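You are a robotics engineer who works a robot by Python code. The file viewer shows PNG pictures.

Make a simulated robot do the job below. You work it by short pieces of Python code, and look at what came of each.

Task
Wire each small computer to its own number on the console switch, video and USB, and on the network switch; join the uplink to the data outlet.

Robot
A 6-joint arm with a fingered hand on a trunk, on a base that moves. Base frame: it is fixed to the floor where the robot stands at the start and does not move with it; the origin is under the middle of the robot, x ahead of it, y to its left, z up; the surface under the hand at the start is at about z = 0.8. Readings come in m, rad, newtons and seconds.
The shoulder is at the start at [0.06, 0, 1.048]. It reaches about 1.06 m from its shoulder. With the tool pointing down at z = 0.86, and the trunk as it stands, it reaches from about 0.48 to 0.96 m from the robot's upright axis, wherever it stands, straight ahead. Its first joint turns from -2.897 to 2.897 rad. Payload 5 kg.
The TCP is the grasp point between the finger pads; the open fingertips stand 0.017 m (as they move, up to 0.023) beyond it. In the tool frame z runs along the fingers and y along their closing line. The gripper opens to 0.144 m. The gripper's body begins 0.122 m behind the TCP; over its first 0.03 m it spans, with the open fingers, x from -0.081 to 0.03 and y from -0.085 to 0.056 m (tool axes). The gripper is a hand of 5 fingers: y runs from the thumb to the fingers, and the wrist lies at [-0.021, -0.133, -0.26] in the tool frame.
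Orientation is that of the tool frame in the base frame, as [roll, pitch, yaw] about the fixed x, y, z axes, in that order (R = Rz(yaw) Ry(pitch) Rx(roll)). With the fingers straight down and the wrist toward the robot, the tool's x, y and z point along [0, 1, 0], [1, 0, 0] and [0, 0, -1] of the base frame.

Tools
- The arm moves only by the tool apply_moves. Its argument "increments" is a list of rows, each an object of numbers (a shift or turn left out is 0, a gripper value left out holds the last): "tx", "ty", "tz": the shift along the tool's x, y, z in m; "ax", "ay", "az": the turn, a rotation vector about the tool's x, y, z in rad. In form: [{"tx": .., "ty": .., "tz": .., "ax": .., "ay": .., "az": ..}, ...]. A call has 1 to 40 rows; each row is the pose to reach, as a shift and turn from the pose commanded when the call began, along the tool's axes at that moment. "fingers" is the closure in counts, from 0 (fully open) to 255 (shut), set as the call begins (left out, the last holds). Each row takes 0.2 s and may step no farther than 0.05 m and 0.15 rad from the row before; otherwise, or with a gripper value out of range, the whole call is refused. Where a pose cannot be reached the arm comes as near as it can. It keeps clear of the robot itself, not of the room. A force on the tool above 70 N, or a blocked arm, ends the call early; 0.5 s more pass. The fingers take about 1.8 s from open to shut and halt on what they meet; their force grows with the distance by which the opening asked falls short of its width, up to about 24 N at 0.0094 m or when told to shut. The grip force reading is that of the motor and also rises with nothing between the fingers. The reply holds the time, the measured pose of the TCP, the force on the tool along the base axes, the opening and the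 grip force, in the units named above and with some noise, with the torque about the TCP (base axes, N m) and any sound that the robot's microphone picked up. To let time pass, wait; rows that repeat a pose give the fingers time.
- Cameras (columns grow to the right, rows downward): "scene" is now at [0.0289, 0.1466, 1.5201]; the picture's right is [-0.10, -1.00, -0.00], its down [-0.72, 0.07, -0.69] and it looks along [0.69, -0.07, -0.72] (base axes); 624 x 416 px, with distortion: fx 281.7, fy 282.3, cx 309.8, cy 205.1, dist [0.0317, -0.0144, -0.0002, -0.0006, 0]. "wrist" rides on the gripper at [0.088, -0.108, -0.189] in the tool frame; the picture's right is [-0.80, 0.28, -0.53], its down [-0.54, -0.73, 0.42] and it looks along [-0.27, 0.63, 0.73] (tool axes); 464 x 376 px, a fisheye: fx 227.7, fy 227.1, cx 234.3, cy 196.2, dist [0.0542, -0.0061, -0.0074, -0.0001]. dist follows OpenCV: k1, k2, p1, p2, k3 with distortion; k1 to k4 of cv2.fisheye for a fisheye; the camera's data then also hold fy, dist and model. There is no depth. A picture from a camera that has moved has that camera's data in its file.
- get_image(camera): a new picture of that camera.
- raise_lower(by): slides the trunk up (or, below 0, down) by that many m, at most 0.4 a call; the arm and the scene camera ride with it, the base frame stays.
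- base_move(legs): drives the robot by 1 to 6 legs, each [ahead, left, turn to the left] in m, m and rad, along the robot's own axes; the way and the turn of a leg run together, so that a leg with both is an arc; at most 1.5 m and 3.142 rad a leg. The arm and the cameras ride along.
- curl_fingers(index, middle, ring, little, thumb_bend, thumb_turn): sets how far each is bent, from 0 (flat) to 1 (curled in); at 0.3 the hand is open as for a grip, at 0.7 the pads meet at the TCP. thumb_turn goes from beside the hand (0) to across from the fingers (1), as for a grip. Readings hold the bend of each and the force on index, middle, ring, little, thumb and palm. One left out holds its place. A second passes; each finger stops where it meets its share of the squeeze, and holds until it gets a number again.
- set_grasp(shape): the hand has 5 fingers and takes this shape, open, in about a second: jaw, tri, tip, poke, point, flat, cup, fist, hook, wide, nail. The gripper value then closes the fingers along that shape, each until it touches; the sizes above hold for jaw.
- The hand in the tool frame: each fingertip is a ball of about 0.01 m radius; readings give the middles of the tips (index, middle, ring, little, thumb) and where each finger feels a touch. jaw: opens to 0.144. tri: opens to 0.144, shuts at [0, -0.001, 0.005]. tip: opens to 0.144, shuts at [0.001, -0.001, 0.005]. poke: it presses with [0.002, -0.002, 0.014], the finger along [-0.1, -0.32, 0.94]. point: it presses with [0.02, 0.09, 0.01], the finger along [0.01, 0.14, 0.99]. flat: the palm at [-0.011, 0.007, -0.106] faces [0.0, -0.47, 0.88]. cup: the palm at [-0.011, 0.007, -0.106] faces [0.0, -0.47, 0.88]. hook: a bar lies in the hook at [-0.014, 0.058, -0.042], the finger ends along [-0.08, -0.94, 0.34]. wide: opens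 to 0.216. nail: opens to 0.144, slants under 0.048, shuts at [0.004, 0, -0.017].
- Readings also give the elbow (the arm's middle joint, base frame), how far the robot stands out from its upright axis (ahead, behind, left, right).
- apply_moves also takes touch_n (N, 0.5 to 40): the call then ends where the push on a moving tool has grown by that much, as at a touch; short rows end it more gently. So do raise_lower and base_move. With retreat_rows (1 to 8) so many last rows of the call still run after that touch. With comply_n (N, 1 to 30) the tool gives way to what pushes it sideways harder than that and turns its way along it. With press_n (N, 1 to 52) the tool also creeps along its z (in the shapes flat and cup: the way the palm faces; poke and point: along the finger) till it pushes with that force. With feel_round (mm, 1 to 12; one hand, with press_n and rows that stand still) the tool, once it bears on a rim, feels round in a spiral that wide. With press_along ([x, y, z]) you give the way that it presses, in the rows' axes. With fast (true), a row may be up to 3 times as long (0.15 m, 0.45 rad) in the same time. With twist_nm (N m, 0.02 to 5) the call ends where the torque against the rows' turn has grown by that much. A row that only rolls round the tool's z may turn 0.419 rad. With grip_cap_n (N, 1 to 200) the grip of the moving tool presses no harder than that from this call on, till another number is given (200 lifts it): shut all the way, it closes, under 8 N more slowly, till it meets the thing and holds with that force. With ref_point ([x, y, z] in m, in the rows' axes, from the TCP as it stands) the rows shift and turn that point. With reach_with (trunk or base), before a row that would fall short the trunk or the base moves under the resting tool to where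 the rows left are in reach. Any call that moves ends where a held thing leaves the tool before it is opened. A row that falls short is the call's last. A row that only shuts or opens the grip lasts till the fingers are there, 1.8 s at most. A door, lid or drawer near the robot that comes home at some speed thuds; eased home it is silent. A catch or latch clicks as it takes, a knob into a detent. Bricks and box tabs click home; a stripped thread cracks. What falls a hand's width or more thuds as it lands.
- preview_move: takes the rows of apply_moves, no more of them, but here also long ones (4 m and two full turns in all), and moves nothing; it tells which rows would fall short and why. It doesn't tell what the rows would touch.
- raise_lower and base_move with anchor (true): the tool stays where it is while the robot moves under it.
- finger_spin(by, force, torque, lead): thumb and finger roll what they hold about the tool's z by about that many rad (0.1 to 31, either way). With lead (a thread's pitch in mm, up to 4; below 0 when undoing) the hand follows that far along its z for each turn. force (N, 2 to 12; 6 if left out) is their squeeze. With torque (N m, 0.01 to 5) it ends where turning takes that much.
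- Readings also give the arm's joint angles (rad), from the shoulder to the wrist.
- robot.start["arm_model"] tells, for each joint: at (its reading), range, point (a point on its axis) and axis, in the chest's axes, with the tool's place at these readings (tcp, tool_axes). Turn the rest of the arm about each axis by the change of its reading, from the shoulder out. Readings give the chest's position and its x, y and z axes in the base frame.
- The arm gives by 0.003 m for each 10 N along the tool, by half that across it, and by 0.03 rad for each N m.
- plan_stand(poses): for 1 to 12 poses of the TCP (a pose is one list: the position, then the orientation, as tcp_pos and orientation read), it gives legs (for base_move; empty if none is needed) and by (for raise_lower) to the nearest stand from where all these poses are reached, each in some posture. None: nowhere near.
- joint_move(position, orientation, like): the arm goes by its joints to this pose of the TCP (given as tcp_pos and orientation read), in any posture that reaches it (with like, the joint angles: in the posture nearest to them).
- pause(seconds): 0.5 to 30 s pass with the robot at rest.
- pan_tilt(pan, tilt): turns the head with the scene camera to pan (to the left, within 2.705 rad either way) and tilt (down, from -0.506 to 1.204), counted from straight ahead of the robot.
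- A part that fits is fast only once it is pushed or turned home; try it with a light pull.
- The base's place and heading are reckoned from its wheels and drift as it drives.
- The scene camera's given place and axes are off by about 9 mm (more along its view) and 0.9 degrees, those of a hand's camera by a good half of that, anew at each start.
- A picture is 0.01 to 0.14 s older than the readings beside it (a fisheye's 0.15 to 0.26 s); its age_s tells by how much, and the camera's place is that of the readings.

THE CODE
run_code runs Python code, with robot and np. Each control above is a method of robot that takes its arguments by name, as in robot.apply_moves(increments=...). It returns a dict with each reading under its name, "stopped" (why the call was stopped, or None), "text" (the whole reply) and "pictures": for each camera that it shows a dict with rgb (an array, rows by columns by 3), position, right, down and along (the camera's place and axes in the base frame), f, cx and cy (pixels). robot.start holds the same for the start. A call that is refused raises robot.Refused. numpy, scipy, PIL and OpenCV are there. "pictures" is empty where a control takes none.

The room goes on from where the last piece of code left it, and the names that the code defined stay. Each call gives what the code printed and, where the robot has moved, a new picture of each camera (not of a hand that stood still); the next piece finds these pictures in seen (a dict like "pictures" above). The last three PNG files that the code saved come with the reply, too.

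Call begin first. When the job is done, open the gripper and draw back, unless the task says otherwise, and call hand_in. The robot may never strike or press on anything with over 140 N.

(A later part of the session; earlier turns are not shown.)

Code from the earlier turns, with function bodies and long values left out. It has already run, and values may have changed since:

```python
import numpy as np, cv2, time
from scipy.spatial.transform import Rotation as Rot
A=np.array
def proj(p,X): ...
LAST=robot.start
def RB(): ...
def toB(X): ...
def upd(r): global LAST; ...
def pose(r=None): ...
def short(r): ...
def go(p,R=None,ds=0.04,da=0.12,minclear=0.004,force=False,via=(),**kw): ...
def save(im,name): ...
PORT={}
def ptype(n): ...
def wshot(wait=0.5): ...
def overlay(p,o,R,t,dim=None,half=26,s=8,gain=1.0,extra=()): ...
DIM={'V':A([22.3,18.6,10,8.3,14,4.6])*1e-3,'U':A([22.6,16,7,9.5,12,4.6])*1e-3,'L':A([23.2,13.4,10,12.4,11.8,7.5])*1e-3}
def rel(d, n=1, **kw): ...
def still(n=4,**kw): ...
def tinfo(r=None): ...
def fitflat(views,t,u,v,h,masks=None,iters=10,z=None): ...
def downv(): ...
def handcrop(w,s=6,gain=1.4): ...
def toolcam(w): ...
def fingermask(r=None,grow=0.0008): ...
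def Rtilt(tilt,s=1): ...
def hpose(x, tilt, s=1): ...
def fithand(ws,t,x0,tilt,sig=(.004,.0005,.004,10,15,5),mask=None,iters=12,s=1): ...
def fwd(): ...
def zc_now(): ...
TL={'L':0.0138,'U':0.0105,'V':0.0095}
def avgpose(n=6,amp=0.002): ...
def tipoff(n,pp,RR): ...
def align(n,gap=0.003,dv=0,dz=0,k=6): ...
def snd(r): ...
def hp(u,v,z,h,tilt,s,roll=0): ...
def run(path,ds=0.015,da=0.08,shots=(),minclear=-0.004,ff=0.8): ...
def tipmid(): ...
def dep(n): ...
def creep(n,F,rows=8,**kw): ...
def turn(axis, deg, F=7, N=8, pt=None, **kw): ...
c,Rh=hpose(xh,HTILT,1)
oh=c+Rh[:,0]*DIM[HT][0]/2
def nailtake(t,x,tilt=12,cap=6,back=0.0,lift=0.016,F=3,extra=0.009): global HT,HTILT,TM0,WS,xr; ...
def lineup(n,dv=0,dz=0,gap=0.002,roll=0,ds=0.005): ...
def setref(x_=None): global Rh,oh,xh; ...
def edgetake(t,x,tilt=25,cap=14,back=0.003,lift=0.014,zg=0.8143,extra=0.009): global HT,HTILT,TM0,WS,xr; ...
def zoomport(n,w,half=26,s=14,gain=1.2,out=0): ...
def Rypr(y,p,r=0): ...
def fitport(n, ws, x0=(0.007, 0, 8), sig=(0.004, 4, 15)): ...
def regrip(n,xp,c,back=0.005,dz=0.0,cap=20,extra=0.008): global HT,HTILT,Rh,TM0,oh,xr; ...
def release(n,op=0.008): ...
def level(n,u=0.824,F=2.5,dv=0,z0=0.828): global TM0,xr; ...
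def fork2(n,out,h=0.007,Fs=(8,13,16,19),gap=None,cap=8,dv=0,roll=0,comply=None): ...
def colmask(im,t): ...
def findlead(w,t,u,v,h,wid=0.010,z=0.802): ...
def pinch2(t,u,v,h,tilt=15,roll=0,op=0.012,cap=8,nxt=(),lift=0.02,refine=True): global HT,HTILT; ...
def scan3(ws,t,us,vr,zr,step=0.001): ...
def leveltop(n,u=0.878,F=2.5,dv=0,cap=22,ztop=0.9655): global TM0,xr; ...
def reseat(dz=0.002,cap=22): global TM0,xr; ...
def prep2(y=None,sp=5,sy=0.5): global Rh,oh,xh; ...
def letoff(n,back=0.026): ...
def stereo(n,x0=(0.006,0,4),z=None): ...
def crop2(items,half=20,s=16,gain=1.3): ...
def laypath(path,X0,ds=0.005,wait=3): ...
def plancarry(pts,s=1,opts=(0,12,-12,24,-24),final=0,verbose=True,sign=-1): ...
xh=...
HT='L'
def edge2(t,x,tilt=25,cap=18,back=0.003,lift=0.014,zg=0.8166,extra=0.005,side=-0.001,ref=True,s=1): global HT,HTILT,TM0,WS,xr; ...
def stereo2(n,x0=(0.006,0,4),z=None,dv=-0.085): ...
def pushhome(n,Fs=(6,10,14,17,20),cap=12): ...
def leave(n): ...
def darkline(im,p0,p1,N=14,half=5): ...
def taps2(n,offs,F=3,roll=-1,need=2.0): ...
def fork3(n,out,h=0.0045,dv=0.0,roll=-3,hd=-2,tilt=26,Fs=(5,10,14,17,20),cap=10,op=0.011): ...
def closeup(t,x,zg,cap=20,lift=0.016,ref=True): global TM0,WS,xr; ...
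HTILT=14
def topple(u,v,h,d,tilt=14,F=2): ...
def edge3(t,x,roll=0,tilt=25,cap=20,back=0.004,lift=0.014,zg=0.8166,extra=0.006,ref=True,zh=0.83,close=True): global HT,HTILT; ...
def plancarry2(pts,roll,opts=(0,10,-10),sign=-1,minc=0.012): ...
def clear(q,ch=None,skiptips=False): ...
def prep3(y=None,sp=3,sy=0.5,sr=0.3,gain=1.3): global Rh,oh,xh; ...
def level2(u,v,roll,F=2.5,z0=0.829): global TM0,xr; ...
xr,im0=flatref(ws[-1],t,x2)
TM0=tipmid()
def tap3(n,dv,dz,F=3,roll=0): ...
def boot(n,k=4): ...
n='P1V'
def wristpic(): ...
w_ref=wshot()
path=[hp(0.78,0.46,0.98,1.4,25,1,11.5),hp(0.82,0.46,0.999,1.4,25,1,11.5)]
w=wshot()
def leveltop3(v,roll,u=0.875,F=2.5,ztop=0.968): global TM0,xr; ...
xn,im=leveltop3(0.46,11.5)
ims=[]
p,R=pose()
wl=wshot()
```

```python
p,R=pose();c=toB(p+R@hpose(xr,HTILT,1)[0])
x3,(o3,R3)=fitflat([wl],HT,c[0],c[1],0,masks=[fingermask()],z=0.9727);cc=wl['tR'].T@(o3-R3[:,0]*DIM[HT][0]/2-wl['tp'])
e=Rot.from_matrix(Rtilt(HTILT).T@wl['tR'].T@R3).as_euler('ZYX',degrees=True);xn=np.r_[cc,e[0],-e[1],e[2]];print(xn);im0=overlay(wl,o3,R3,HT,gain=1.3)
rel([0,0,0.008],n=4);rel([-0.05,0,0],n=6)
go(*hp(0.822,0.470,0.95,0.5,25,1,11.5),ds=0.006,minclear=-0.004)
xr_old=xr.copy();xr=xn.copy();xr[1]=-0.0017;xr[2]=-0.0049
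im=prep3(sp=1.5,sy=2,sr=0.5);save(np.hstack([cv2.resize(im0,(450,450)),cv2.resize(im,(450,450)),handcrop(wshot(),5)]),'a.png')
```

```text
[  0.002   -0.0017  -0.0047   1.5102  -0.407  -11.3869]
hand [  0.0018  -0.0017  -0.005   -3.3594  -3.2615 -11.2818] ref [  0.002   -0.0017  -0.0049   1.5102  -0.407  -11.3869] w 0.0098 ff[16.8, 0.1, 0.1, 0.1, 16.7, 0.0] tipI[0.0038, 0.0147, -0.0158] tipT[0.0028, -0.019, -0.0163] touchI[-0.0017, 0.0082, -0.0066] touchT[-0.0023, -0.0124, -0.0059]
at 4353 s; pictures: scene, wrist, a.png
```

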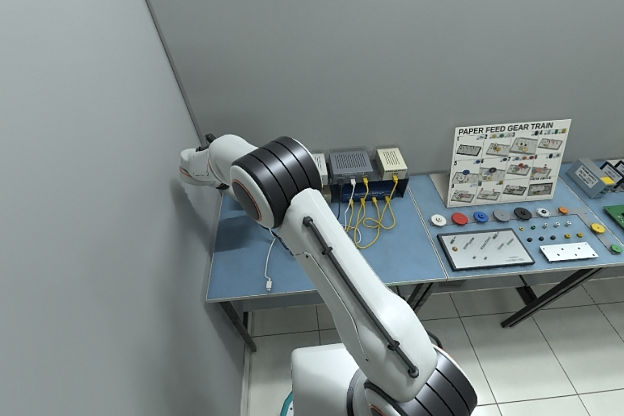

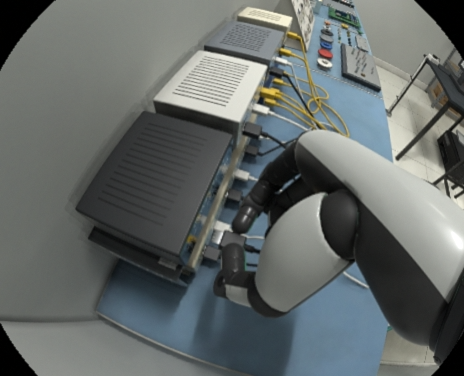

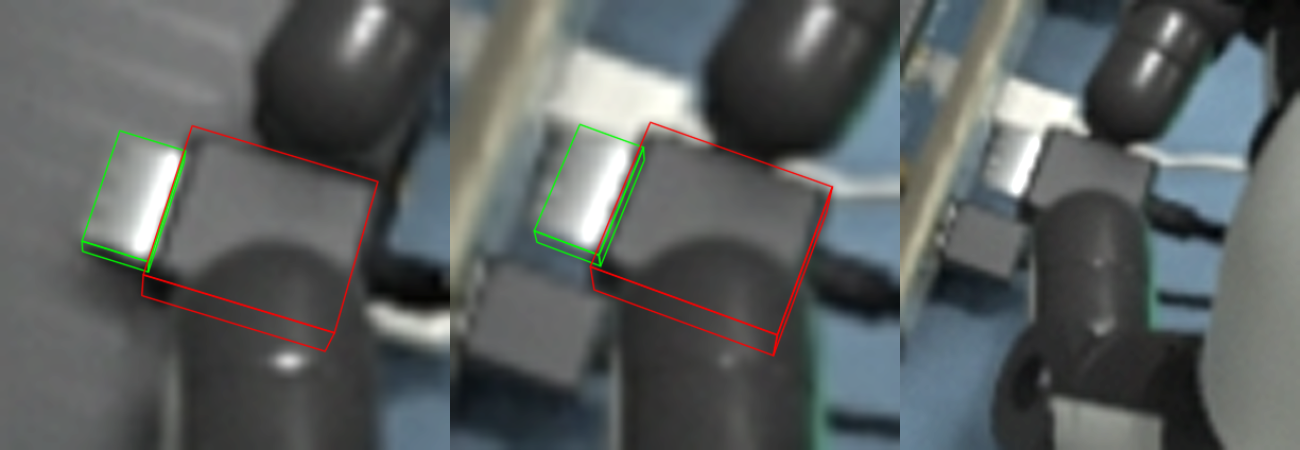

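```python
setref([0.002,-0.002,-0.0048,0.3,0,-11.4]);xr=xh.copy()
lineup(n,0,0,gap=0.002,roll=0.5);print(clear(A(LAST['joint angles']),skiptips=True),short(LAST));still(2);align(n,0.0012,0,0)
d,w,r=creep(n,3,rows=10);save(zoomport(n,w,s=8,out=0.0095-d[0]/1000),'a.png')
```

```text
align corr mm [ 2.5  0.9 -2. ]
(0.011445661653077303, 'lwall', 10) B[0.8407 0.4826 0.9253] F[-0.1 -0.7 -0.8] w0.0100 ff19.8 st=None 
align corr mm [0.3 0.4 0.9]
creep 3 N depth [ 2.3 -0.5 -0.2] F [-2.5 -0.9  0.2] ff[18.9, 0.0, 0.0, 0.1, 18.4, 0.0] tipI[0.0038, 0.0147, -0.0158] tipT[0.002, -0.0191, -0.0173] touchI[-0.0021, 0.0084, -0.0069] touchT[-0.0033, -0.0122, -0.0069] []
at 4365 s; pictures: scene, wrist, a.png
```

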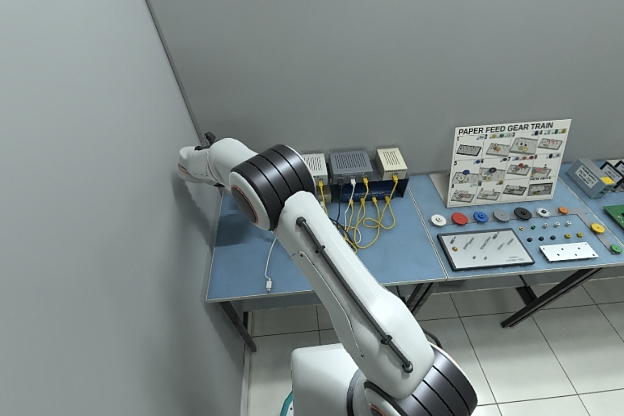

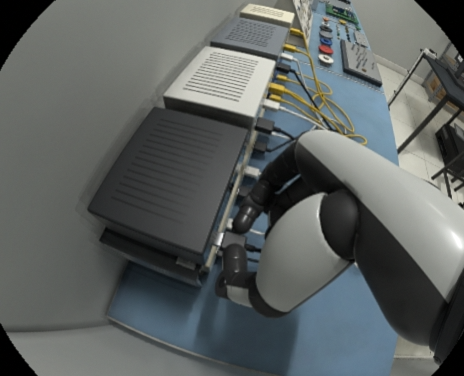

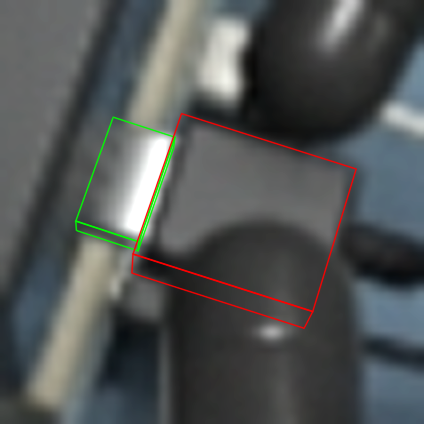

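```python
ims=[]
for ax,deg,F in [(0,2.5,4.5),(0,-3.5,6),(2,1.5,7),(0,2,7.5)]:
    d,w,r=turn(ax,deg,F);print(LAST['width'],clear(A(LAST['joint angles']),skiptips=True)[0]);xp,c_,im=fitport(n,[w],x0=(0.006,0,0),sig=(.004,2,3));ims.append(im)
    if xp[0]<0.0056: break
save(np.hstack(ims[-3:]),'a.png')
```

```text
turn 0 2.5 depth [1.3 0.7 0.4] F [-4.7 -0.8 -0.6] ff[20.2, 0.1, 0.0, 0.0, 19.0, 0.0] tipI[0.0038, 0.0147, -0.0158] tipT[0.0026, -0.0196, -0.0172] touchI[-0.0025, 0.0088, -0.0079] touchT[-0.0035, -0.0127, -0.0064] []
0.0104 0.02244873086274262
out 7.9 yaw -0.4 pitch 0.5 [0.1 0.4 1.4] centre [0.8435 0.4821 0.9318]
turn 0 -3.5 depth [ 1.8  0.4 -0.3] F [-6.7 -0.8  0.2] ff[18.6, 0.0, 0.1, 0.0, 18.3, 0.0] tipI[0.0048, 0.0151, -0.0149] tipT[0.0026, -0.0196, -0.0172] touchI[-0.0018, 0.0074, -0.0066] touchT[-0.003, -0.0119, -0.0067] []
0.0105 0.009096483633312662
out 7.5 yaw -0.7 pitch -0.4 [0.1 0.5 1.4] centre [0.8438 0.4822 0.9321]
turn 2 1.5 depth [ 1.8  0.5 -0.7] F [-5.7 -0.1  0.5] ff[18.9, 0.0, 0.0, 0.1, 19.1, 0.0] tipI[0.0045, 0.0146, -0.0158] tipT[0.0026, -0.0196, -0.0172] touchI[-0.0021, 0.0082, -0.0068] touchT[-0.0028, -0.0118, -0.0061] []
0.0109 0.011608221660891864
out 7.4 yaw 0.5 pitch -0.5 [0.1 0.5 1.3] centre [0.8439 0.4818 0.9321]
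turn 0 2 depth [ 2.2  1.6 -0.1] F [-6.5 -0.1  0.5] ff[19.4, 0.0, 0.0, 0.0, 19.1, 0.0] tipI[0.0045, 0.0144, -0.016] tipT[0.0026, -0.0196, -0.0172] touchI[-0.0019, 0.0081, -0.0062] touchT[-0.0027, -0.0111, -0.0061] []
0.0111 0.019446240776890993
out 7.2 yaw -1.1 pitch 1.2 [0.1 0.5 1.5] centre [0.8442 0.4824 0.9316]
at 4376 s; pictures: scene, wrist, a.png
```

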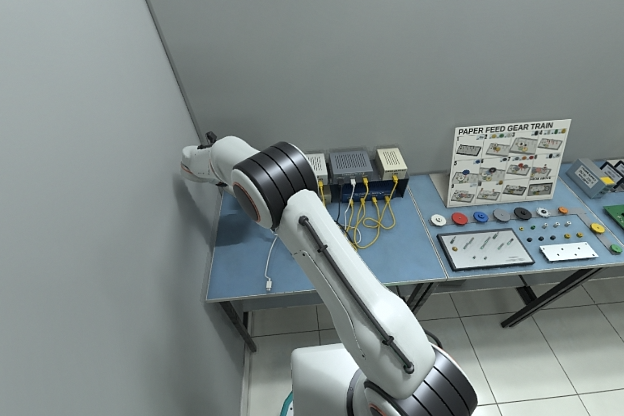

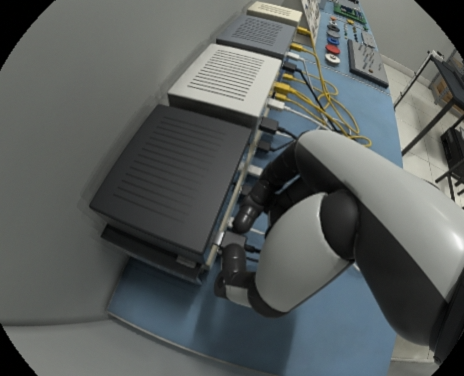

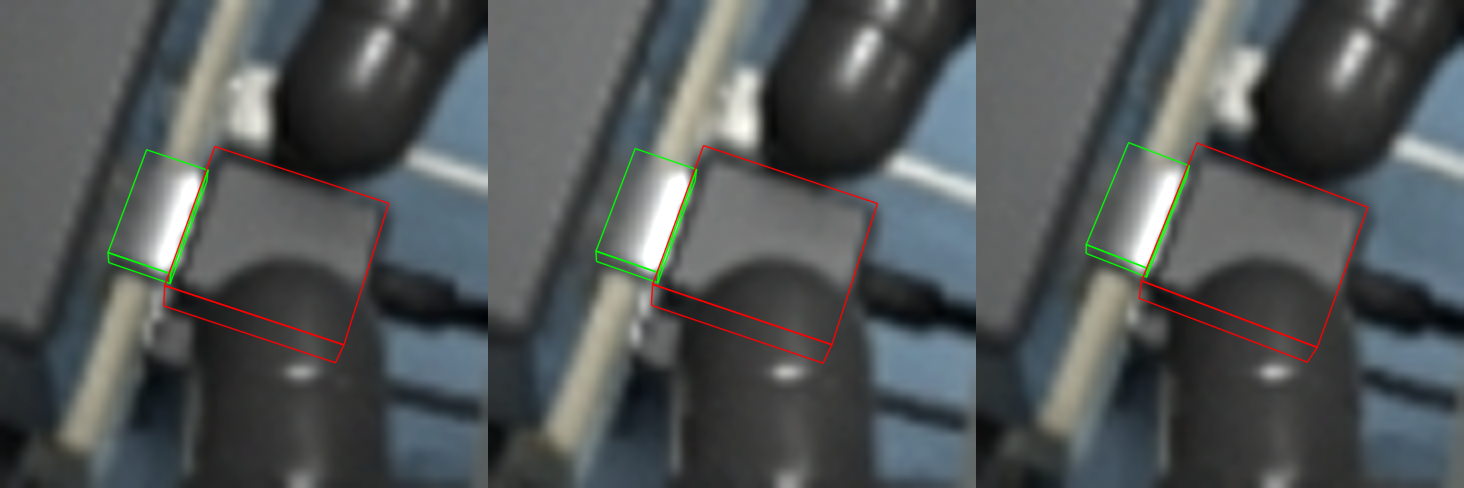

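```python
still(4,press_n=2,press_along=fwd());rel([-0.004,0,0],n=3);lineup(n,0,3.5,gap=0.001,roll=0);d,w,r=creep(n,2.5,rows=11)
xp,c_,im=fitport(n,[w],x0=(0.008,0,0),sig=(.004,2,3));save(im,'a.png')
```

```text
align corr mm [ 1.9 -1.1  1. ]
creep 2 N depth [ 1.2 -0.9  4.3] F [-2.4 -1.1  0. ] ff[18.6, 0.1, 0.1, 0.1, 17.9, 0.1] tipI[0.0036, 0.0152, -0.0151] tipT[0.0023, -0.02, -0.0169] touchI[-0.0024, 0.0081, -0.007] touchT[-0.0044, -0.0113, -0.0056] []
out 8.6 yaw 2.5 pitch -3.3 [0.2 0.5 1.4] centre [0.8428 0.481  0.9332]
at 4387 s; pictures: scene, wrist, a.png
```

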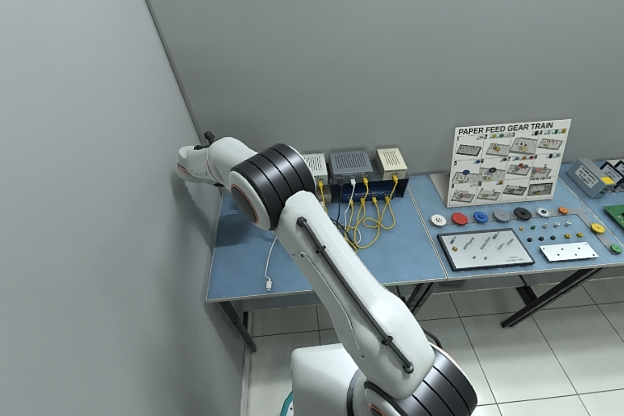

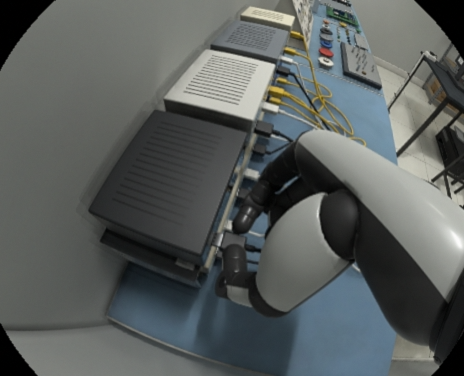

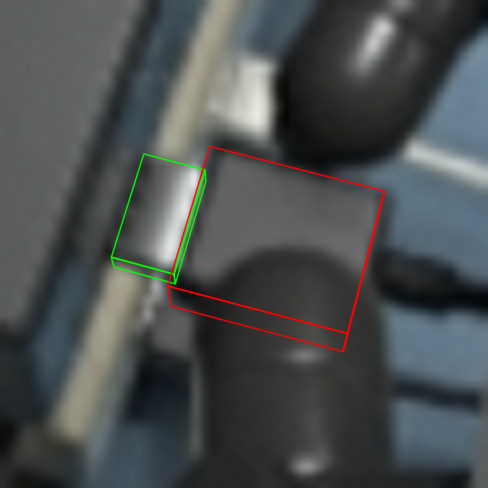

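```python
def faceview(w,n,uf=0.8625,hv=0.02,hz=0.014,res=0.0001,gain=2.5):
    b=toB(PORT[n]);vs=np.arange(b[1]+hv,b[1]-hv,-res);zs=np.arange(b[2]+hz,b[2]-hz,-res);V,Z=np.meshgrid(vs,zs)
    uv=proj(w,np.c_[np.full(V.size,uf),V.ravel(),Z.ravel()]@RB().T).astype(np.float32).reshape(*V.shape,2)
    im=(cv2.remap(w['rgb'],uv[...,0],uv[...,1],cv2.INTER_CUBIC).astype(float)*gain).clip(0,255).astype(np.uint8)
    t=ptype(n);c=(hv/res,hz/res);a=DIM[t][4]/2/res;d=DIM[t][5]/2/res
    cv2.rectangle(im,(int(c[0]-a),int(c[1]-d)),(int(c[0]+a),int(c[1]+d)),(255,0,0),1);return im
def avgshot(k=4):
    ws=[wshot(0.3) for i in range(k)];w=dict(ws[-1]);w['rgb']=np.mean([x_['rgb'].astype(float) for x_ in ws],0).round().astype(np.uint8);return w
rel([-0.005,0,0],n=3);ims=[]
for (u,v,z,hd) in [(0.77,0.46,0.90,0),(0.73,0.45,0.89,20)]:
    go(*hp(u,v,z,hd,25,1,11.5),ds=0.01,da=0.04,minclear=0.0);w=avgshot();ims.append(np.hstack([faceview(w,k) for k in ('P1V','P1U','P1L')]))
save(np.vstack(ims),'a.png');print(tinfo())
```

```text
ff[17.8, 0.0, 0.0, 0.0, 17.9, 0.0] tipI[0.0051, 0.0149, -0.015] tipT[0.0023, -0.0197, -0.017] touchI[-0.0025, 0.0092, -0.0062] touchT[-0.0024, -0.0105, -0.0062]
at 4396 s; pictures: scene, wrist, a.png
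```

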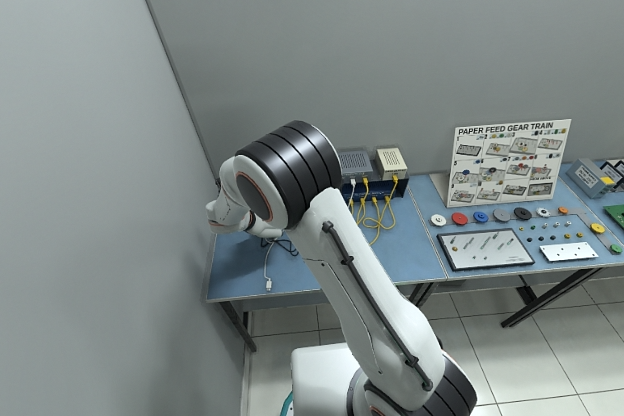

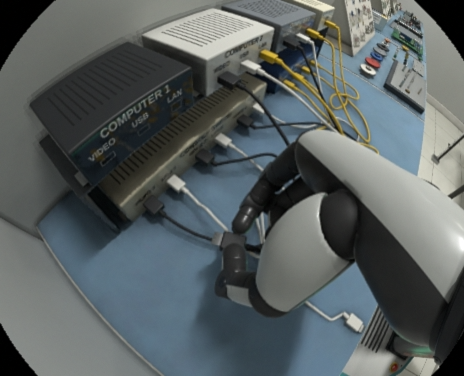

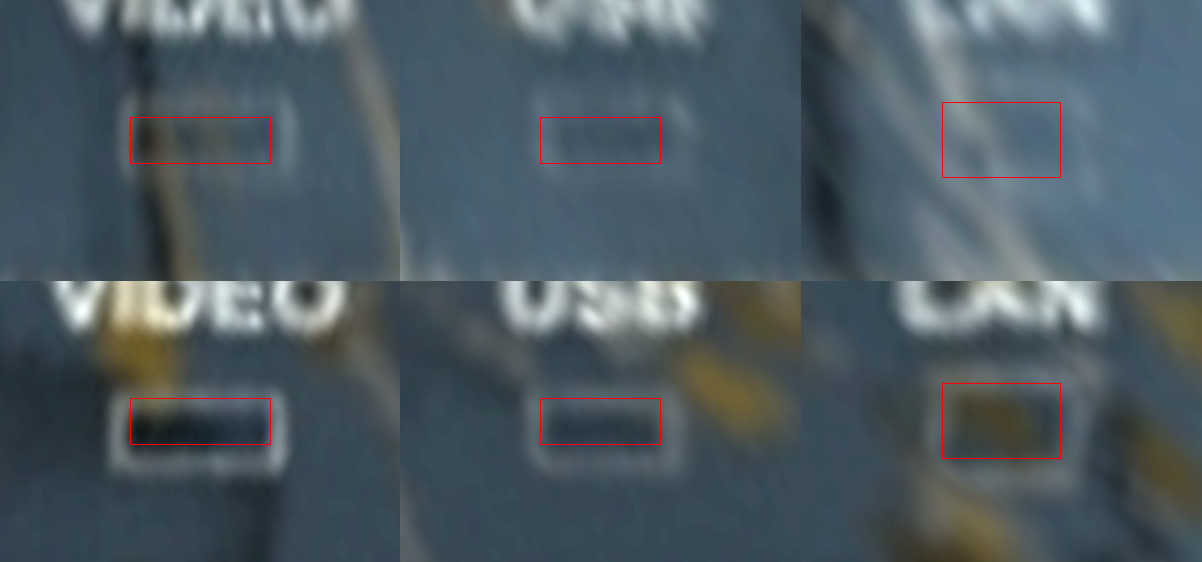

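```python
go(*hp(0.77,0.46,0.93,0,25,1,11.5),ds=0.01,da=0.04,minclear=0.0);go(*hp(0.815,0.478,0.943,0,25,1,11.5),ds=0.01,da=0.04,minclear=0.0)
lineup(n,-0.8,-0.6,gap=0.002,roll=-0.5);ims=[]
def tap4(n,dv,dz,F=3,face=0.0):
    still(2);align(n,0.001-face,dv/1000,dz/1000);d,w,r=creep(n,F,rows=9);return d,w
for k,(dv,dz) in enumerate([(-0.8,-0.6),(-0.8,0.7),(-0.5,-1.8)]):
    if k: rel([-0.003,0,0],n=2);still(2);align(n,0.0005,dv/1000,dz/1000)
    d,w=tap4(n,dv,dz,face=0.001);xp,c_,im=fitport(n,[w],x0=(0.007,0,0),sig=(.004,2,3));ims.append(im)
    if d[0]>2.7: break
save(np.hstack(ims),'a.png');print(clear(A(LAST['joint angles']),skiptips=True))
```

```text
align corr mm [ 0.2  1.  -0.5]
align corr mm [ 2.  -0.3 -0.4]
creep 3 N depth [ 1.4 -1.1 -0.6] F [-3.2 -0.4  0.4] ff[19.1, 0.0, 0.0, 0.0, 18.8, 0.1] tipI[0.0038, 0.0154, -0.0148] tipT[0.0022, -0.019, -0.0175] touchI[-0.0019, 0.0094, -0.0076] touchT[-0.0023, -0.0107, -0.006] []
out 8.4 yaw 1.7 pitch -1.6 [0.1 0.5 1.4] centre [0.843  0.4814 0.9325]
align corr mm [1.8 0.2 0.3]
align corr mm [ 0.6 -0.4  0.9]
creep 3 N depth [ 0.5 -0.7  0.5] F [-3.3 -0.4 -0. ] ff[18.8, 0.0, 0.1, 0.0, 18.1, 0.0] tipI[0.0038, 0.0154, -0.0148] tipT[0.0029, -0.0191, -0.0171] touchI[-0.0019, 0.0076, -0.0069] touchT[-0.0021, -0.0123, -0.006] []
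out 8.5 yaw 0.4 pitch -1.2 [0.2 0.6 1.6] centre [0.8428 0.4818 0.9324]
align corr mm [ 1.4  1.  -2.1]
align corr mm [ 0.  -0.9 -0.5]
creep 3 N depth [-0.3 -0.6 -2.5] F [-3.4  0.8 -0.2] ff[17.3, 0.0, 0.0, 0.0, 17.9, 0.0] tipI[0.0057, 0.0157, -0.0156] tipT[0.0017, -0.0189, -0.0165] touchI[-0.0024, 0.0088, -0.007] touchT[-0.0028, -0.0116, -0.0053] []
out 9.5 yaw 0.9 pitch -0.6 [0.1 0.6 1.6] centre [0.8418 0.4816 0.9322]
(0.00930063976139544, 'lwall', 10)
at 4438 s; pictures: scene, wrist, a.png
```

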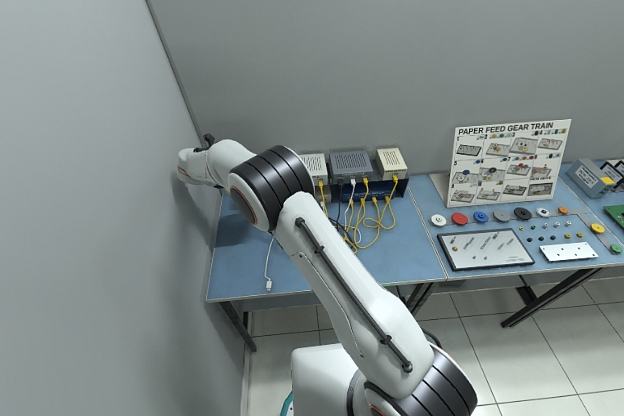

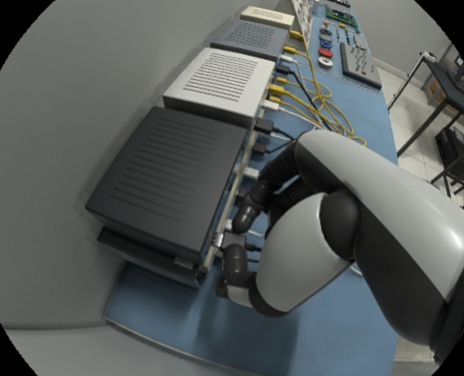

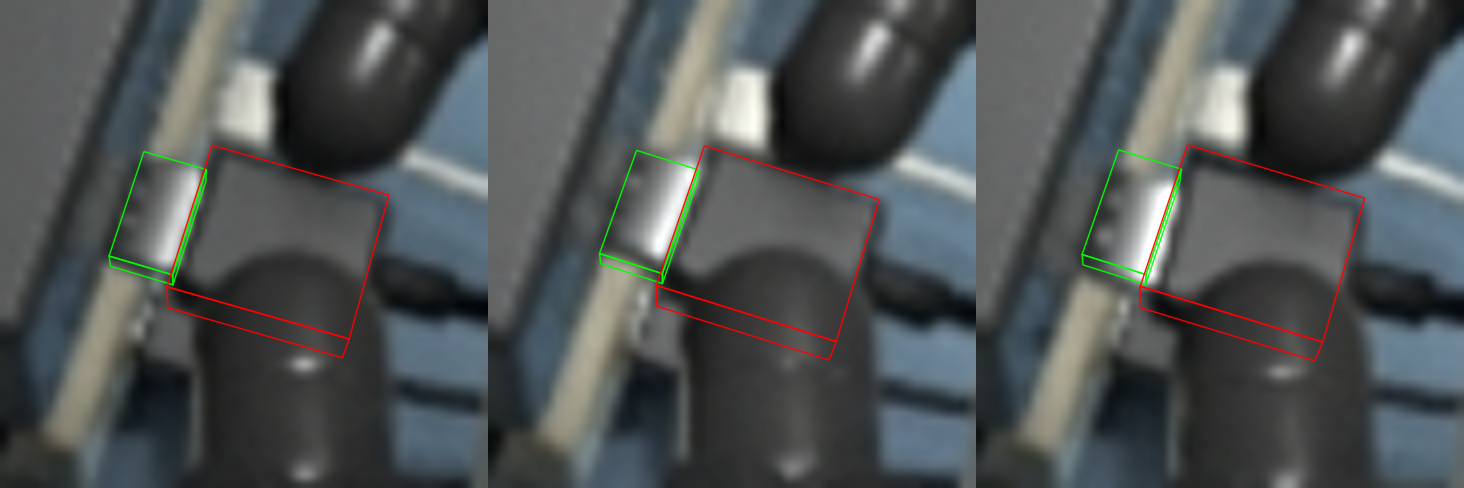

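```python
rel([-0.003,0,0],n=2)
setref([0.002,-0.002,-0.0046,0.3,-5,-11.4]);xr=xh.copy()
lineup(n,0,0,gap=0.002,roll=0);print(clear(A(LAST['joint angles']),skiptips=True))
d,w=tap4(n,0,0.2);xp,c_,im=fitport(n,[w],x0=(0.007,0,0),sig=(.004,2,3));save(im,'a.png')
```

```text
align corr mm [ 1.5 -0.3  0.2]
(0.00894910446761537, 'lwall', 10)
align corr mm [ 1.7 -0.2  1.3]
creep 3 N depth [ 2.   1.4 -0. ] F [-3.4 -0.2 -0.2] ff[18.3, 0.0, 0.1, 0.1, 18.2, 0.0] tipI[0.0047, 0.0146, -0.0151] tipT[0.0011, -0.0191, -0.0166] touchI[-0.002, 0.0088, -0.0076] touchT[-0.0039, -0.0112, -0.0057] []
out 8.1 yaw -1.3 pitch 0.4 [0.1 0.5 0.8] centre [0.8433 0.4824 0.9318]
at 4451 s; pictures: scene, wrist, a.png
```

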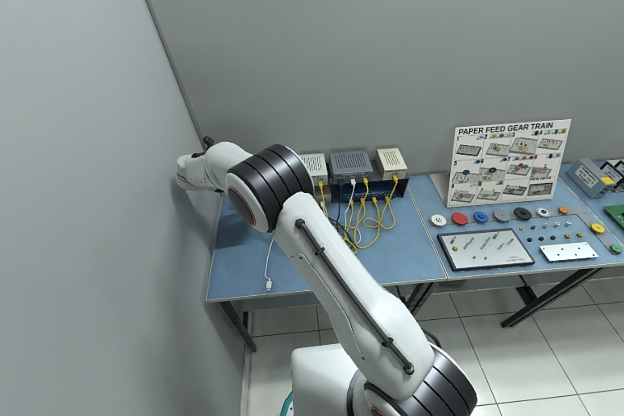

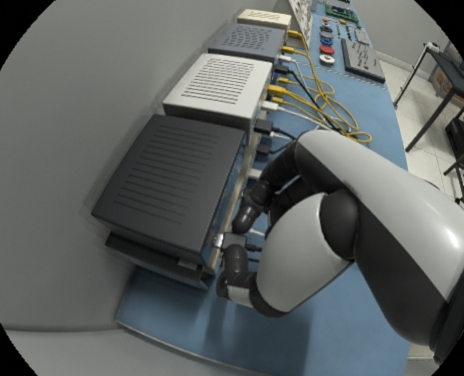

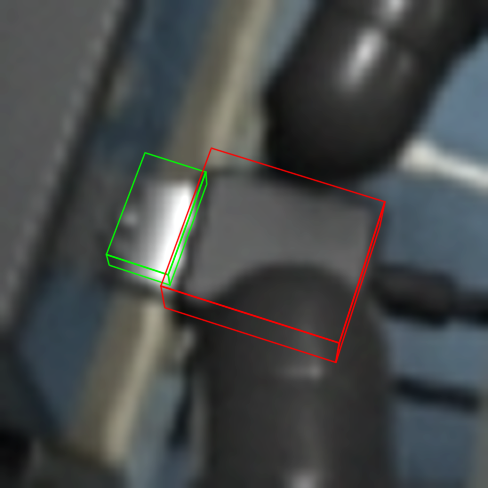

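```python
still(3,press_n=1,press_along=fwd());rel([-0.006,0,0],n=3)
go(*hp(0.80,0.445,0.95,0,25,1,11.5),ds=0.008,da=0.04,minclear=0.0);w=avgshot();print(tinfo(),LAST['width'])
xh_,sd,(oh_,Rh_)=fithand([w],HT,[0.002,-0.002,-0.0047,4,-3,-11.4],HTILT,sig=(.002,.001,.0003,5,3,0.5));print(xh_,sd)
save(np.hstack([handcrop(w,6),cv2.resize(overlay(toolcam(w),oh_,Rh_,HT,gain=1.3),(540,540))]),'a.png')
```

```text
ff[17.3, 0.1, 0.1, 0.0, 17.3, 0.0] tipI[0.0047, 0.0146, -0.0151] tipT[0.0031, -0.0198, -0.0174] touchI[-0.002, 0.0084, -0.0074] touchT[-0.0024, -0.0117, -0.0063] 0.01
[  0.0021  -0.002   -0.0049  -2.8466  -3.492  -11.2766] [0.0001 0.0002 0.0003 0.3561 0.526  0.4774]
at 4456 s; pictures: scene, wrist, a.png
```

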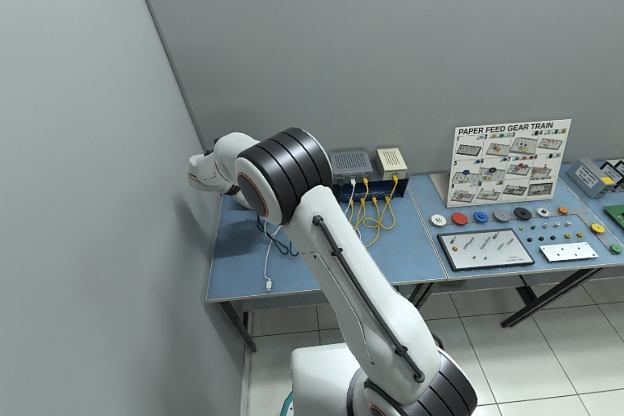

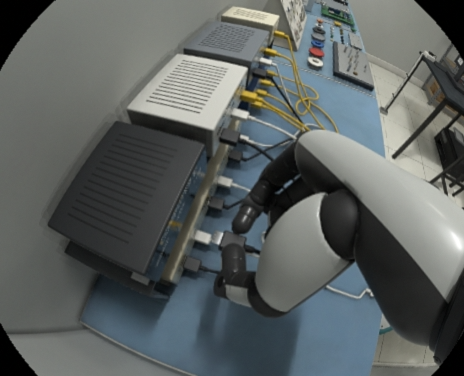

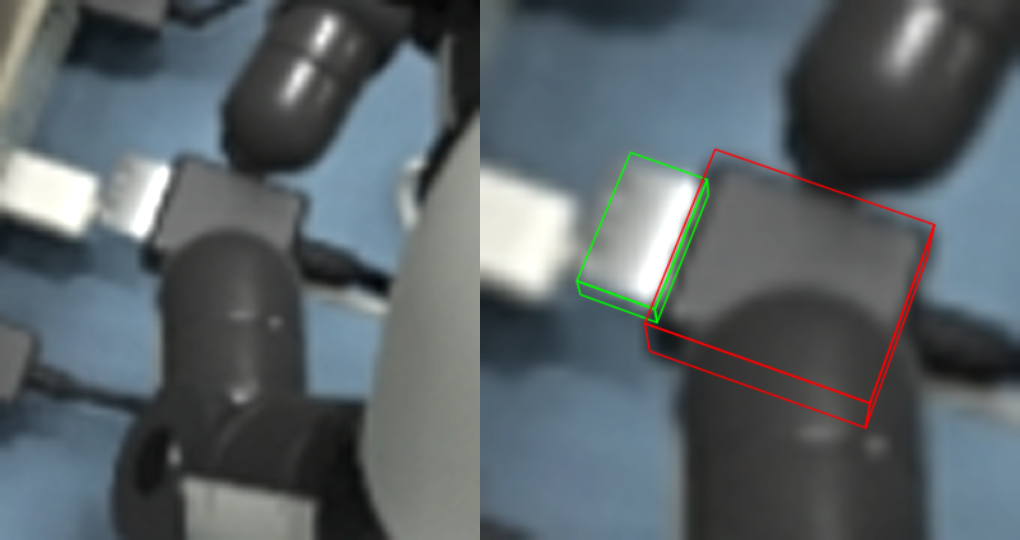

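```python
setref([0.0021,-0.002,-0.0047,-0.5,-4.5,-11.4]);xr=xh.copy()
go(*hp(0.815,0.478,0.943,0,25,1,11.5),ds=0.01,da=0.04,minclear=0.0)
lineup(n,0,0,gap=0.003,roll=0);still(2);align(n,0.002,0,0);still(2);align(n,0.001,0,0);still(2)
def stepin(n,steps=4,du=0.001,Fmax=4.5):
    ims=[]
    for k in range(steps):
        rel([du,0,0],n=2);r=still(3);pp,RR=avgpose(3);d=tipoff(n,pp,RR)*1000;F=toB(A(r['mean force']));w=wshot(0.3)
        print(np.round(d,1),np.round(F,1),tinfo(),snd(r));ims.append(zoomport(n,w,s=6,out=TL[HT]-d[0]/1000))
        if -F[0]>Fmax: break
    return d,w,np.hstack(ims[-4:])
d,w,im=stepin(n,5);save(im,'a.png');fitport(n,[w],x0=(0.007,0,0),sig=(.004,2,3));print(clear(A(LAST['joint angles']),skiptips=True))
```

```text
align corr mm [ 2.5  1.3 -0.4]
align corr mm [ 1.1 -0.6  0.3]
align corr mm [ 1.1 -0.  -0.1]
[-0.3 -0.7 -0.3] [-0.5  0.1 -0.5] ff[17.6, 0.0, 0.0, 0.0, 17.1, 0.0] tipI[0.0042, 0.0169, -0.0136] tipT[0.0031, -0.0189, -0.0178] touchI[-0.002, 0.0094, -0.0056] touchT[-0.0029, -0.0111, -0.007] []
[-2.  -0.8 -0.2] [-0.3 -0.  -0.7] ff[18.9, 0.0, 0.0, 0.0, 18.3, 0.1] tipI[0.0037, 0.0159, -0.0144] tipT[0.0031, -0.0191, -0.0169] touchI[-0.0022, 0.0097, -0.006] touchT[-0.0033, -0.0112, -0.0069] []
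[-2.3 -0.3 -0.3] [-0.5  0.  -0.2] ff[16.6, 0.0, 0.0, 0.0, 16.7, 0.0] tipI[0.0066, 0.014, -0.0164] tipT[0.0041, -0.0201, -0.0161] touchI[-0.0019, 0.007, -0.0076] touchT[-0.0013, -0.0129, -0.0055] []
[-2.7 -0.7 -0. ] [-0.4 -0.1 -0.3] ff[16.8, 0.1, 0.0, 0.0, 16.4, 0.0] tipI[0.0047, 0.0152, -0.0144] tipT[0.0037, -0.0196, -0.0165] touchI[-0.0022, 0.0084, -0.0059] touchT[-0.0023, -0.0119, -0.0054] []
[-4.1 -0.3 -0.4] [-0.1  0.1 -0.2] ff[16.6, 0.0, 0.0, 0.0, 16.2, 0.0] tipI[0.0057, 0.0143, -0.0153] tipT[0.0028, -0.0189, -0.0163] touchI[-0.002, 0.009, -0.0051] touchT[-0.0023, -0.0112, -0.0063] []
out 7.7 yaw 5.2 pitch -3.6 [0.4 1.  2.2] centre [0.8438 0.4801 0.9332]
(0.009707650837667274, 'lwall', 10)
at 4491 s; pictures: scene, wrist, a.png
```

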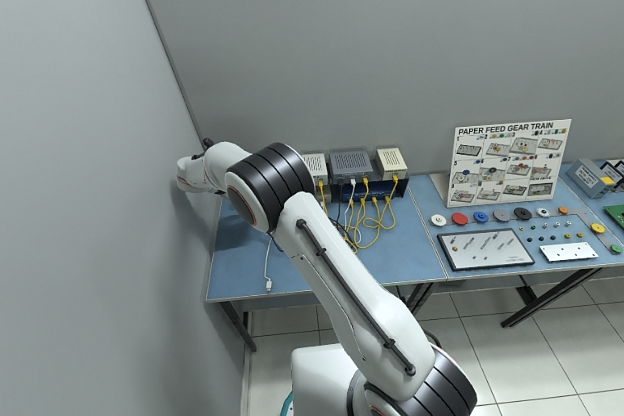

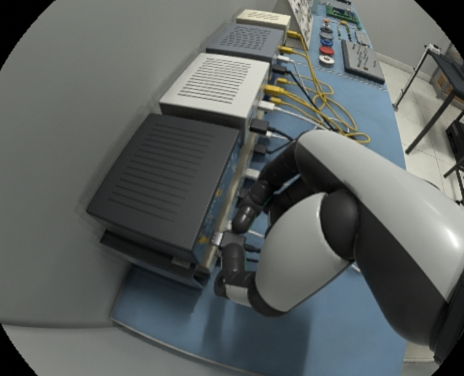

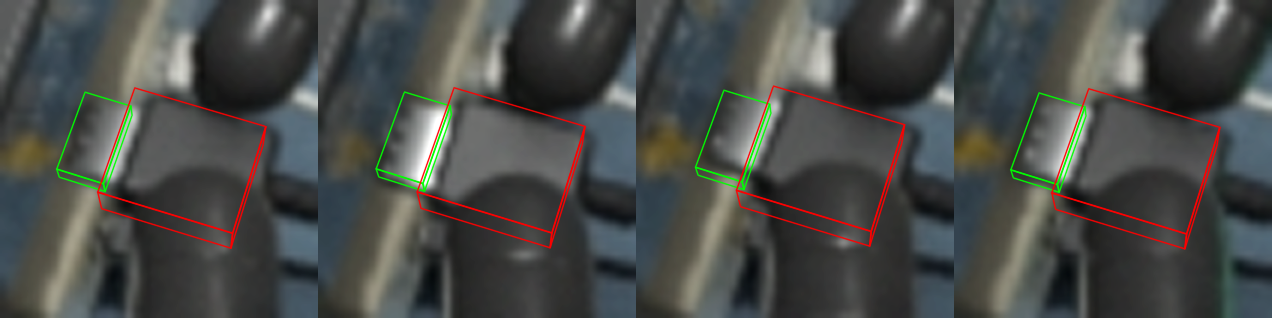

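```python
def stepin(n,steps=4,du=0.001,Fmax=4.5):
    ims=[]
    for k in range(steps):
        rel([du,0,0],n=2);r=still(3);d,w=dep(n);F=toB(A(r['mean force']))
        print(np.round(d,1),np.round(F,1),tinfo(),snd(r));ims.append(zoomport(n,w,s=6,out=TL[HT]-d[0]/1000))
        if -F[0]>Fmax: break
    return d,w,np.hstack(ims[-4:])
align(n,0.001,0,0)
d,w,im=stepin(n,6);save(im,'a.png');fitport(n,[w],x0=(0.007,0,0),sig=(.004,2,3));print(clear(A(LAST['joint angles']),skiptips=True))
```

```text
align corr mm [ 4.7  0.2 -0.1]
[-0.1  0.2  1.1] [-0.6  0.1 -0.7] ff[17.9, 0.1, 0.0, 0.1, 17.7, 0.0] tipI[0.0042, 0.0151, -0.0144] tipT[0.0028, -0.0189, -0.0163] touchI[-0.0022, 0.0091, -0.0055] touchT[-0.0025, -0.0121, -0.0058] []
[ 0.6 -0.1  0.2] [-1.3  0.  -0.4] ff[18.1, 0.0, 0.0, 0.1, 17.9, 0.2] tipI[0.0042, 0.0151, -0.0144] tipT[0.0028, -0.0189, -0.0163] touchI[-0.0029, 0.0078, -0.0059] touchT[-0.0016, -0.0116, -0.006] []
[ 1.2 -0.4  0.4] [-0.3 -1.1 -0.1] ff[18.2, 0.0, 0.1, 0.0, 18.1, 0.0] tipI[0.0042, 0.0151, -0.0144] tipT[0.0011, -0.0196, -0.0167] touchI[-0.0019, 0.0078, -0.0058] touchT[-0.0031, -0.0121, -0.0054] []
[ 2.6  0.  -0.2] [-3.6 -0.6 -0.3] ff[18.9, 0.0, 0.0, 0.1, 19.0, 0.0] tipI[0.0042, 0.0151, -0.0144] tipT[0.0008, -0.0192, -0.0157] touchI[-0.0018, 0.0075, -0.0062] touchT[-0.0037, -0.0118, -0.0063] []
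[ 2.8 -0.2 -0.5] [-4.8 -0.3  0.2] ff[19.3, 0.0, 0.0, 0.0, 19.6, 0.0] tipI[0.0042, 0.0151, -0.0144] tipT[0.0008, -0.0192, -0.0157] touchI[-0.0017, 0.0078, -0.0058] touchT[-0.004, -0.0122, -0.0064] []
out 7.4 yaw 1.1 pitch 2.8 [0.2 0.6 1.7] centre [0.8439 0.4816 0.931 ]
(0.009521434709338687, 'lwall', 10)
at 4503 s; pictures: scene, wrist, a.png
```

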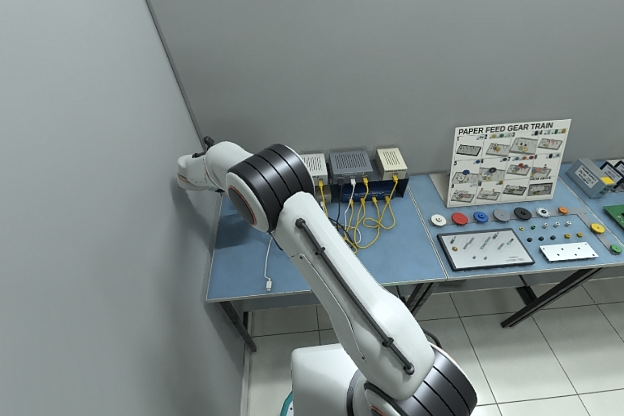

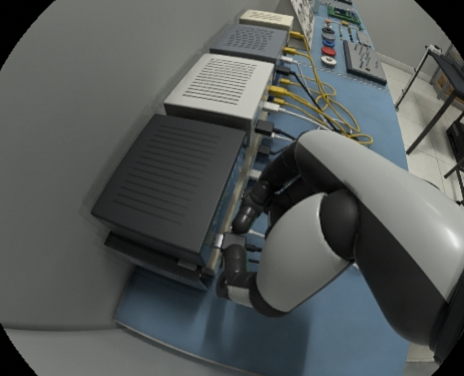

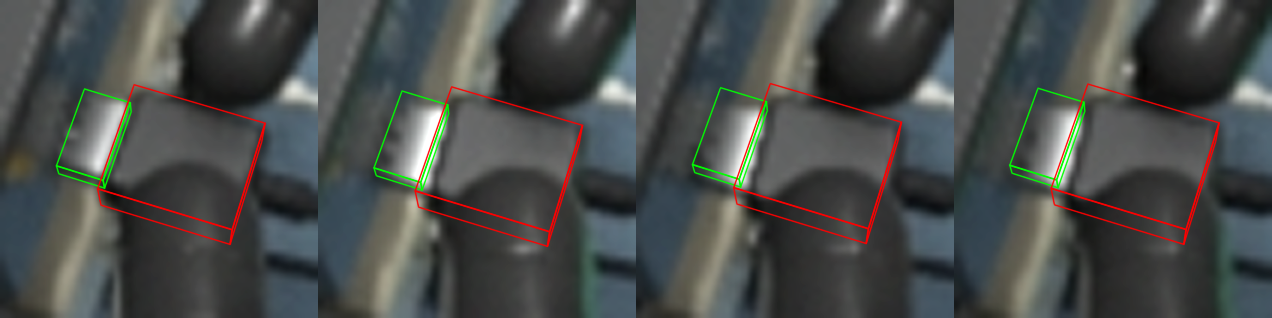

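```python
rel([-0.005,0,0],n=3);still(2);align(n,0.001,-0.0013,0)
d,w,im=stepin(n,6);save(im,'a.png');fitport(n,[w],x0=(0.007,0,0),sig=(.004,2,3));print(clear(A(LAST['joint angles']),skiptips=True))
```

```text
align corr mm [ 0.4 -1.  -0.5]
[ 0.2 -1.5 -0.1] [-0.1  0.1  0.1] ff[19.0, 0.0, 0.0, 0.0, 18.9, 0.1] tipI[0.0042, 0.0151, -0.0144] tipT[0.0012, -0.02, -0.0181] touchI[-0.002, 0.0072, -0.0071] touchT[-0.0041, -0.0125, -0.006] []
[ 0.8 -1.5 -0.3] [-0.6 -0.2 -0.5] ff[18.8, 0.0, 0.1, 0.0, 18.4, 0.0] tipI[0.0042, 0.0151, -0.0144] tipT[0.0012, -0.02, -0.0181] touchI[-0.0022, 0.0081, -0.007] touchT[-0.0041, -0.0122, -0.0059] []
[ 1.7 -1.4 -0.4] [-2.9 -0.2 -0.5] ff[17.9, 0.0, 0.0, 0.0, 17.8, 0.0] tipI[0.0056, 0.0149, -0.0146] tipT[0.0019, -0.0194, -0.0172] touchI[-0.0024, 0.0083, -0.0063] touchT[-0.0025, -0.0123, -0.0065] []
[ 1.8 -1.3  0. ] [-5.2  0.1 -0.5] ff[18.2, 0.0, 0.0, 0.0, 18.7, 0.1] tipI[0.0056, 0.0149, -0.0146] tipT[0.0019, -0.0194, -0.0172] touchI[-0.0016, 0.0085, -0.0073] touchT[-0.0028, -0.0122, -0.0059] []
out 8.3 yaw 1.5 pitch -2.2 [0.1 0.4 0.9] centre [0.8431 0.4814 0.9328]
(0.010792036166605005, 'lwall', 10)
at 4517 s; pictures: scene, wrist, a.png
```

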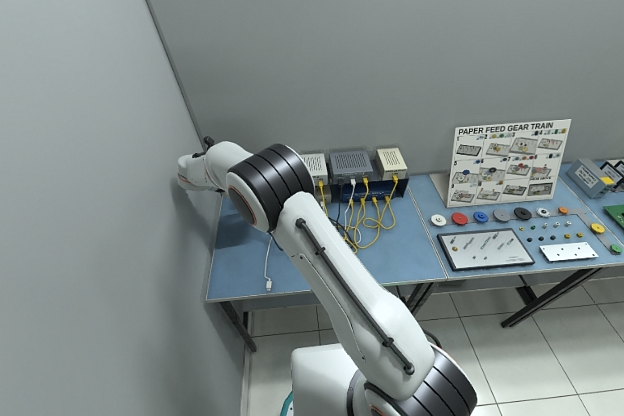

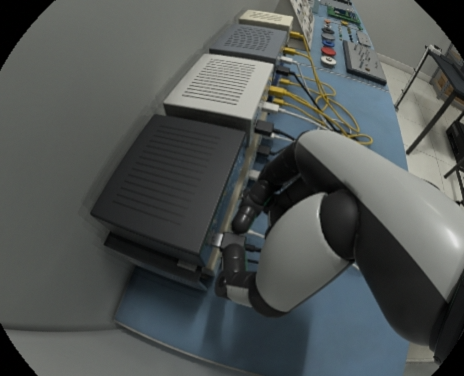

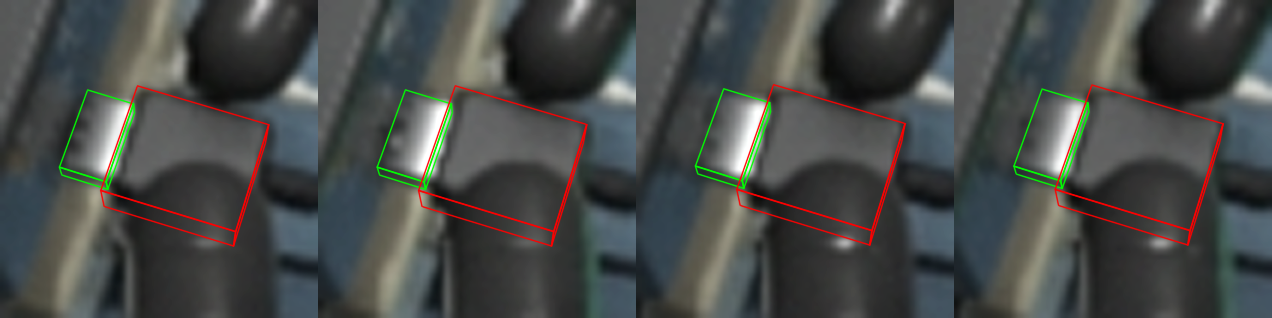

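```python
def rock(axis,deg,N=6):
    # position-mode turn about the plug's tip
    p0,R0=pose();pt=oh+Rh[:,0]*TL[HT];a=R0.T@RB()[:,axis]*np.radians(deg)
    rows=[dict(ax=float(a[0]*k/N),ay=float(a[1]*k/N),az=float(a[2]*k/N)) for k in list(range(1,N+1))+[N,N,N]]
    r=upd(robot.apply_moves(increments=rows,ref_point=[float(c) for c in pt]));d,w=dep(n);F=toB(A(r.get('mean force',r['force'])))
    print('rock',axis,deg,np.round(d,1),np.round(F,1),'wall %.4f'%clear(A(LAST['joint angles']),skiptips=True)[0],tinfo(),snd(r),r['stopped']);return d,w,F
ims=[]
for deg in (3,-3,-2.5):
    d,w,F=rock(0,deg);xp,c_,im=fitport(n,[w],x0=(0.007,0,0),sig=(.004,2,3));ims.append(im)
    if -F[0]<2: break
save(np.hstack(ims),'a.png')
```

```text
rock 0 3 [ 1.7 -1.   0.1] [-4.4  0.6  0. ] wall 0.0221 ff[17.8, 0.0, 0.0, 0.1, 19.9, 0.0] tipI[0.0041, 0.0148, -0.0148] tipT[0.003, -0.0206, -0.0167] touchI[-0.0021, 0.008, -0.0076] touchT[-0.0031, -0.0124, -0.0055] [] None
out 8.4 yaw 0.2 pitch -2.7 [0.1 0.4 1.1] centre [0.843  0.4819 0.933 ]
rock 0 -3 [ 0.7 -0.3 -0.7] [-4.3  2.4  0.3] wall 0.0100 ff[17.4, 0.1, 0.1, 0.0, 19.5, 0.1] tipI[0.0041, 0.0148, -0.0148] tipT[0.0043, -0.0194, -0.0165] touchI[-0.0018, 0.0075, -0.0069] touchT[-0.0023, -0.0127, -0.0054] [] None
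out 8.9 yaw -1.5 pitch -0.5 [0.1 0.4 0.8] centre [0.8425 0.4825 0.9321]
rock 0 -2.5 [ 1.5  0.1 -0.1] [-4.9  2.9  0.4] wall 0.0015 ff[17.3, 0.1, 0.0, 0.0, 20.0, 0.1] tipI[0.0041, 0.0148, -0.0148] tipT[0.0043, -0.0194, -0.0165] touchI[-0.0017, 0.0082, -0.0064] touchT[-0.0019, -0.0117, -0.006] [] None
out 8.1 yaw -1.4 pitch -0.7 [0.1 0.4 0.8] centre [0.8433 0.4825 0.9322]
at 4524 s; pictures: scene, wrist, a.png
```

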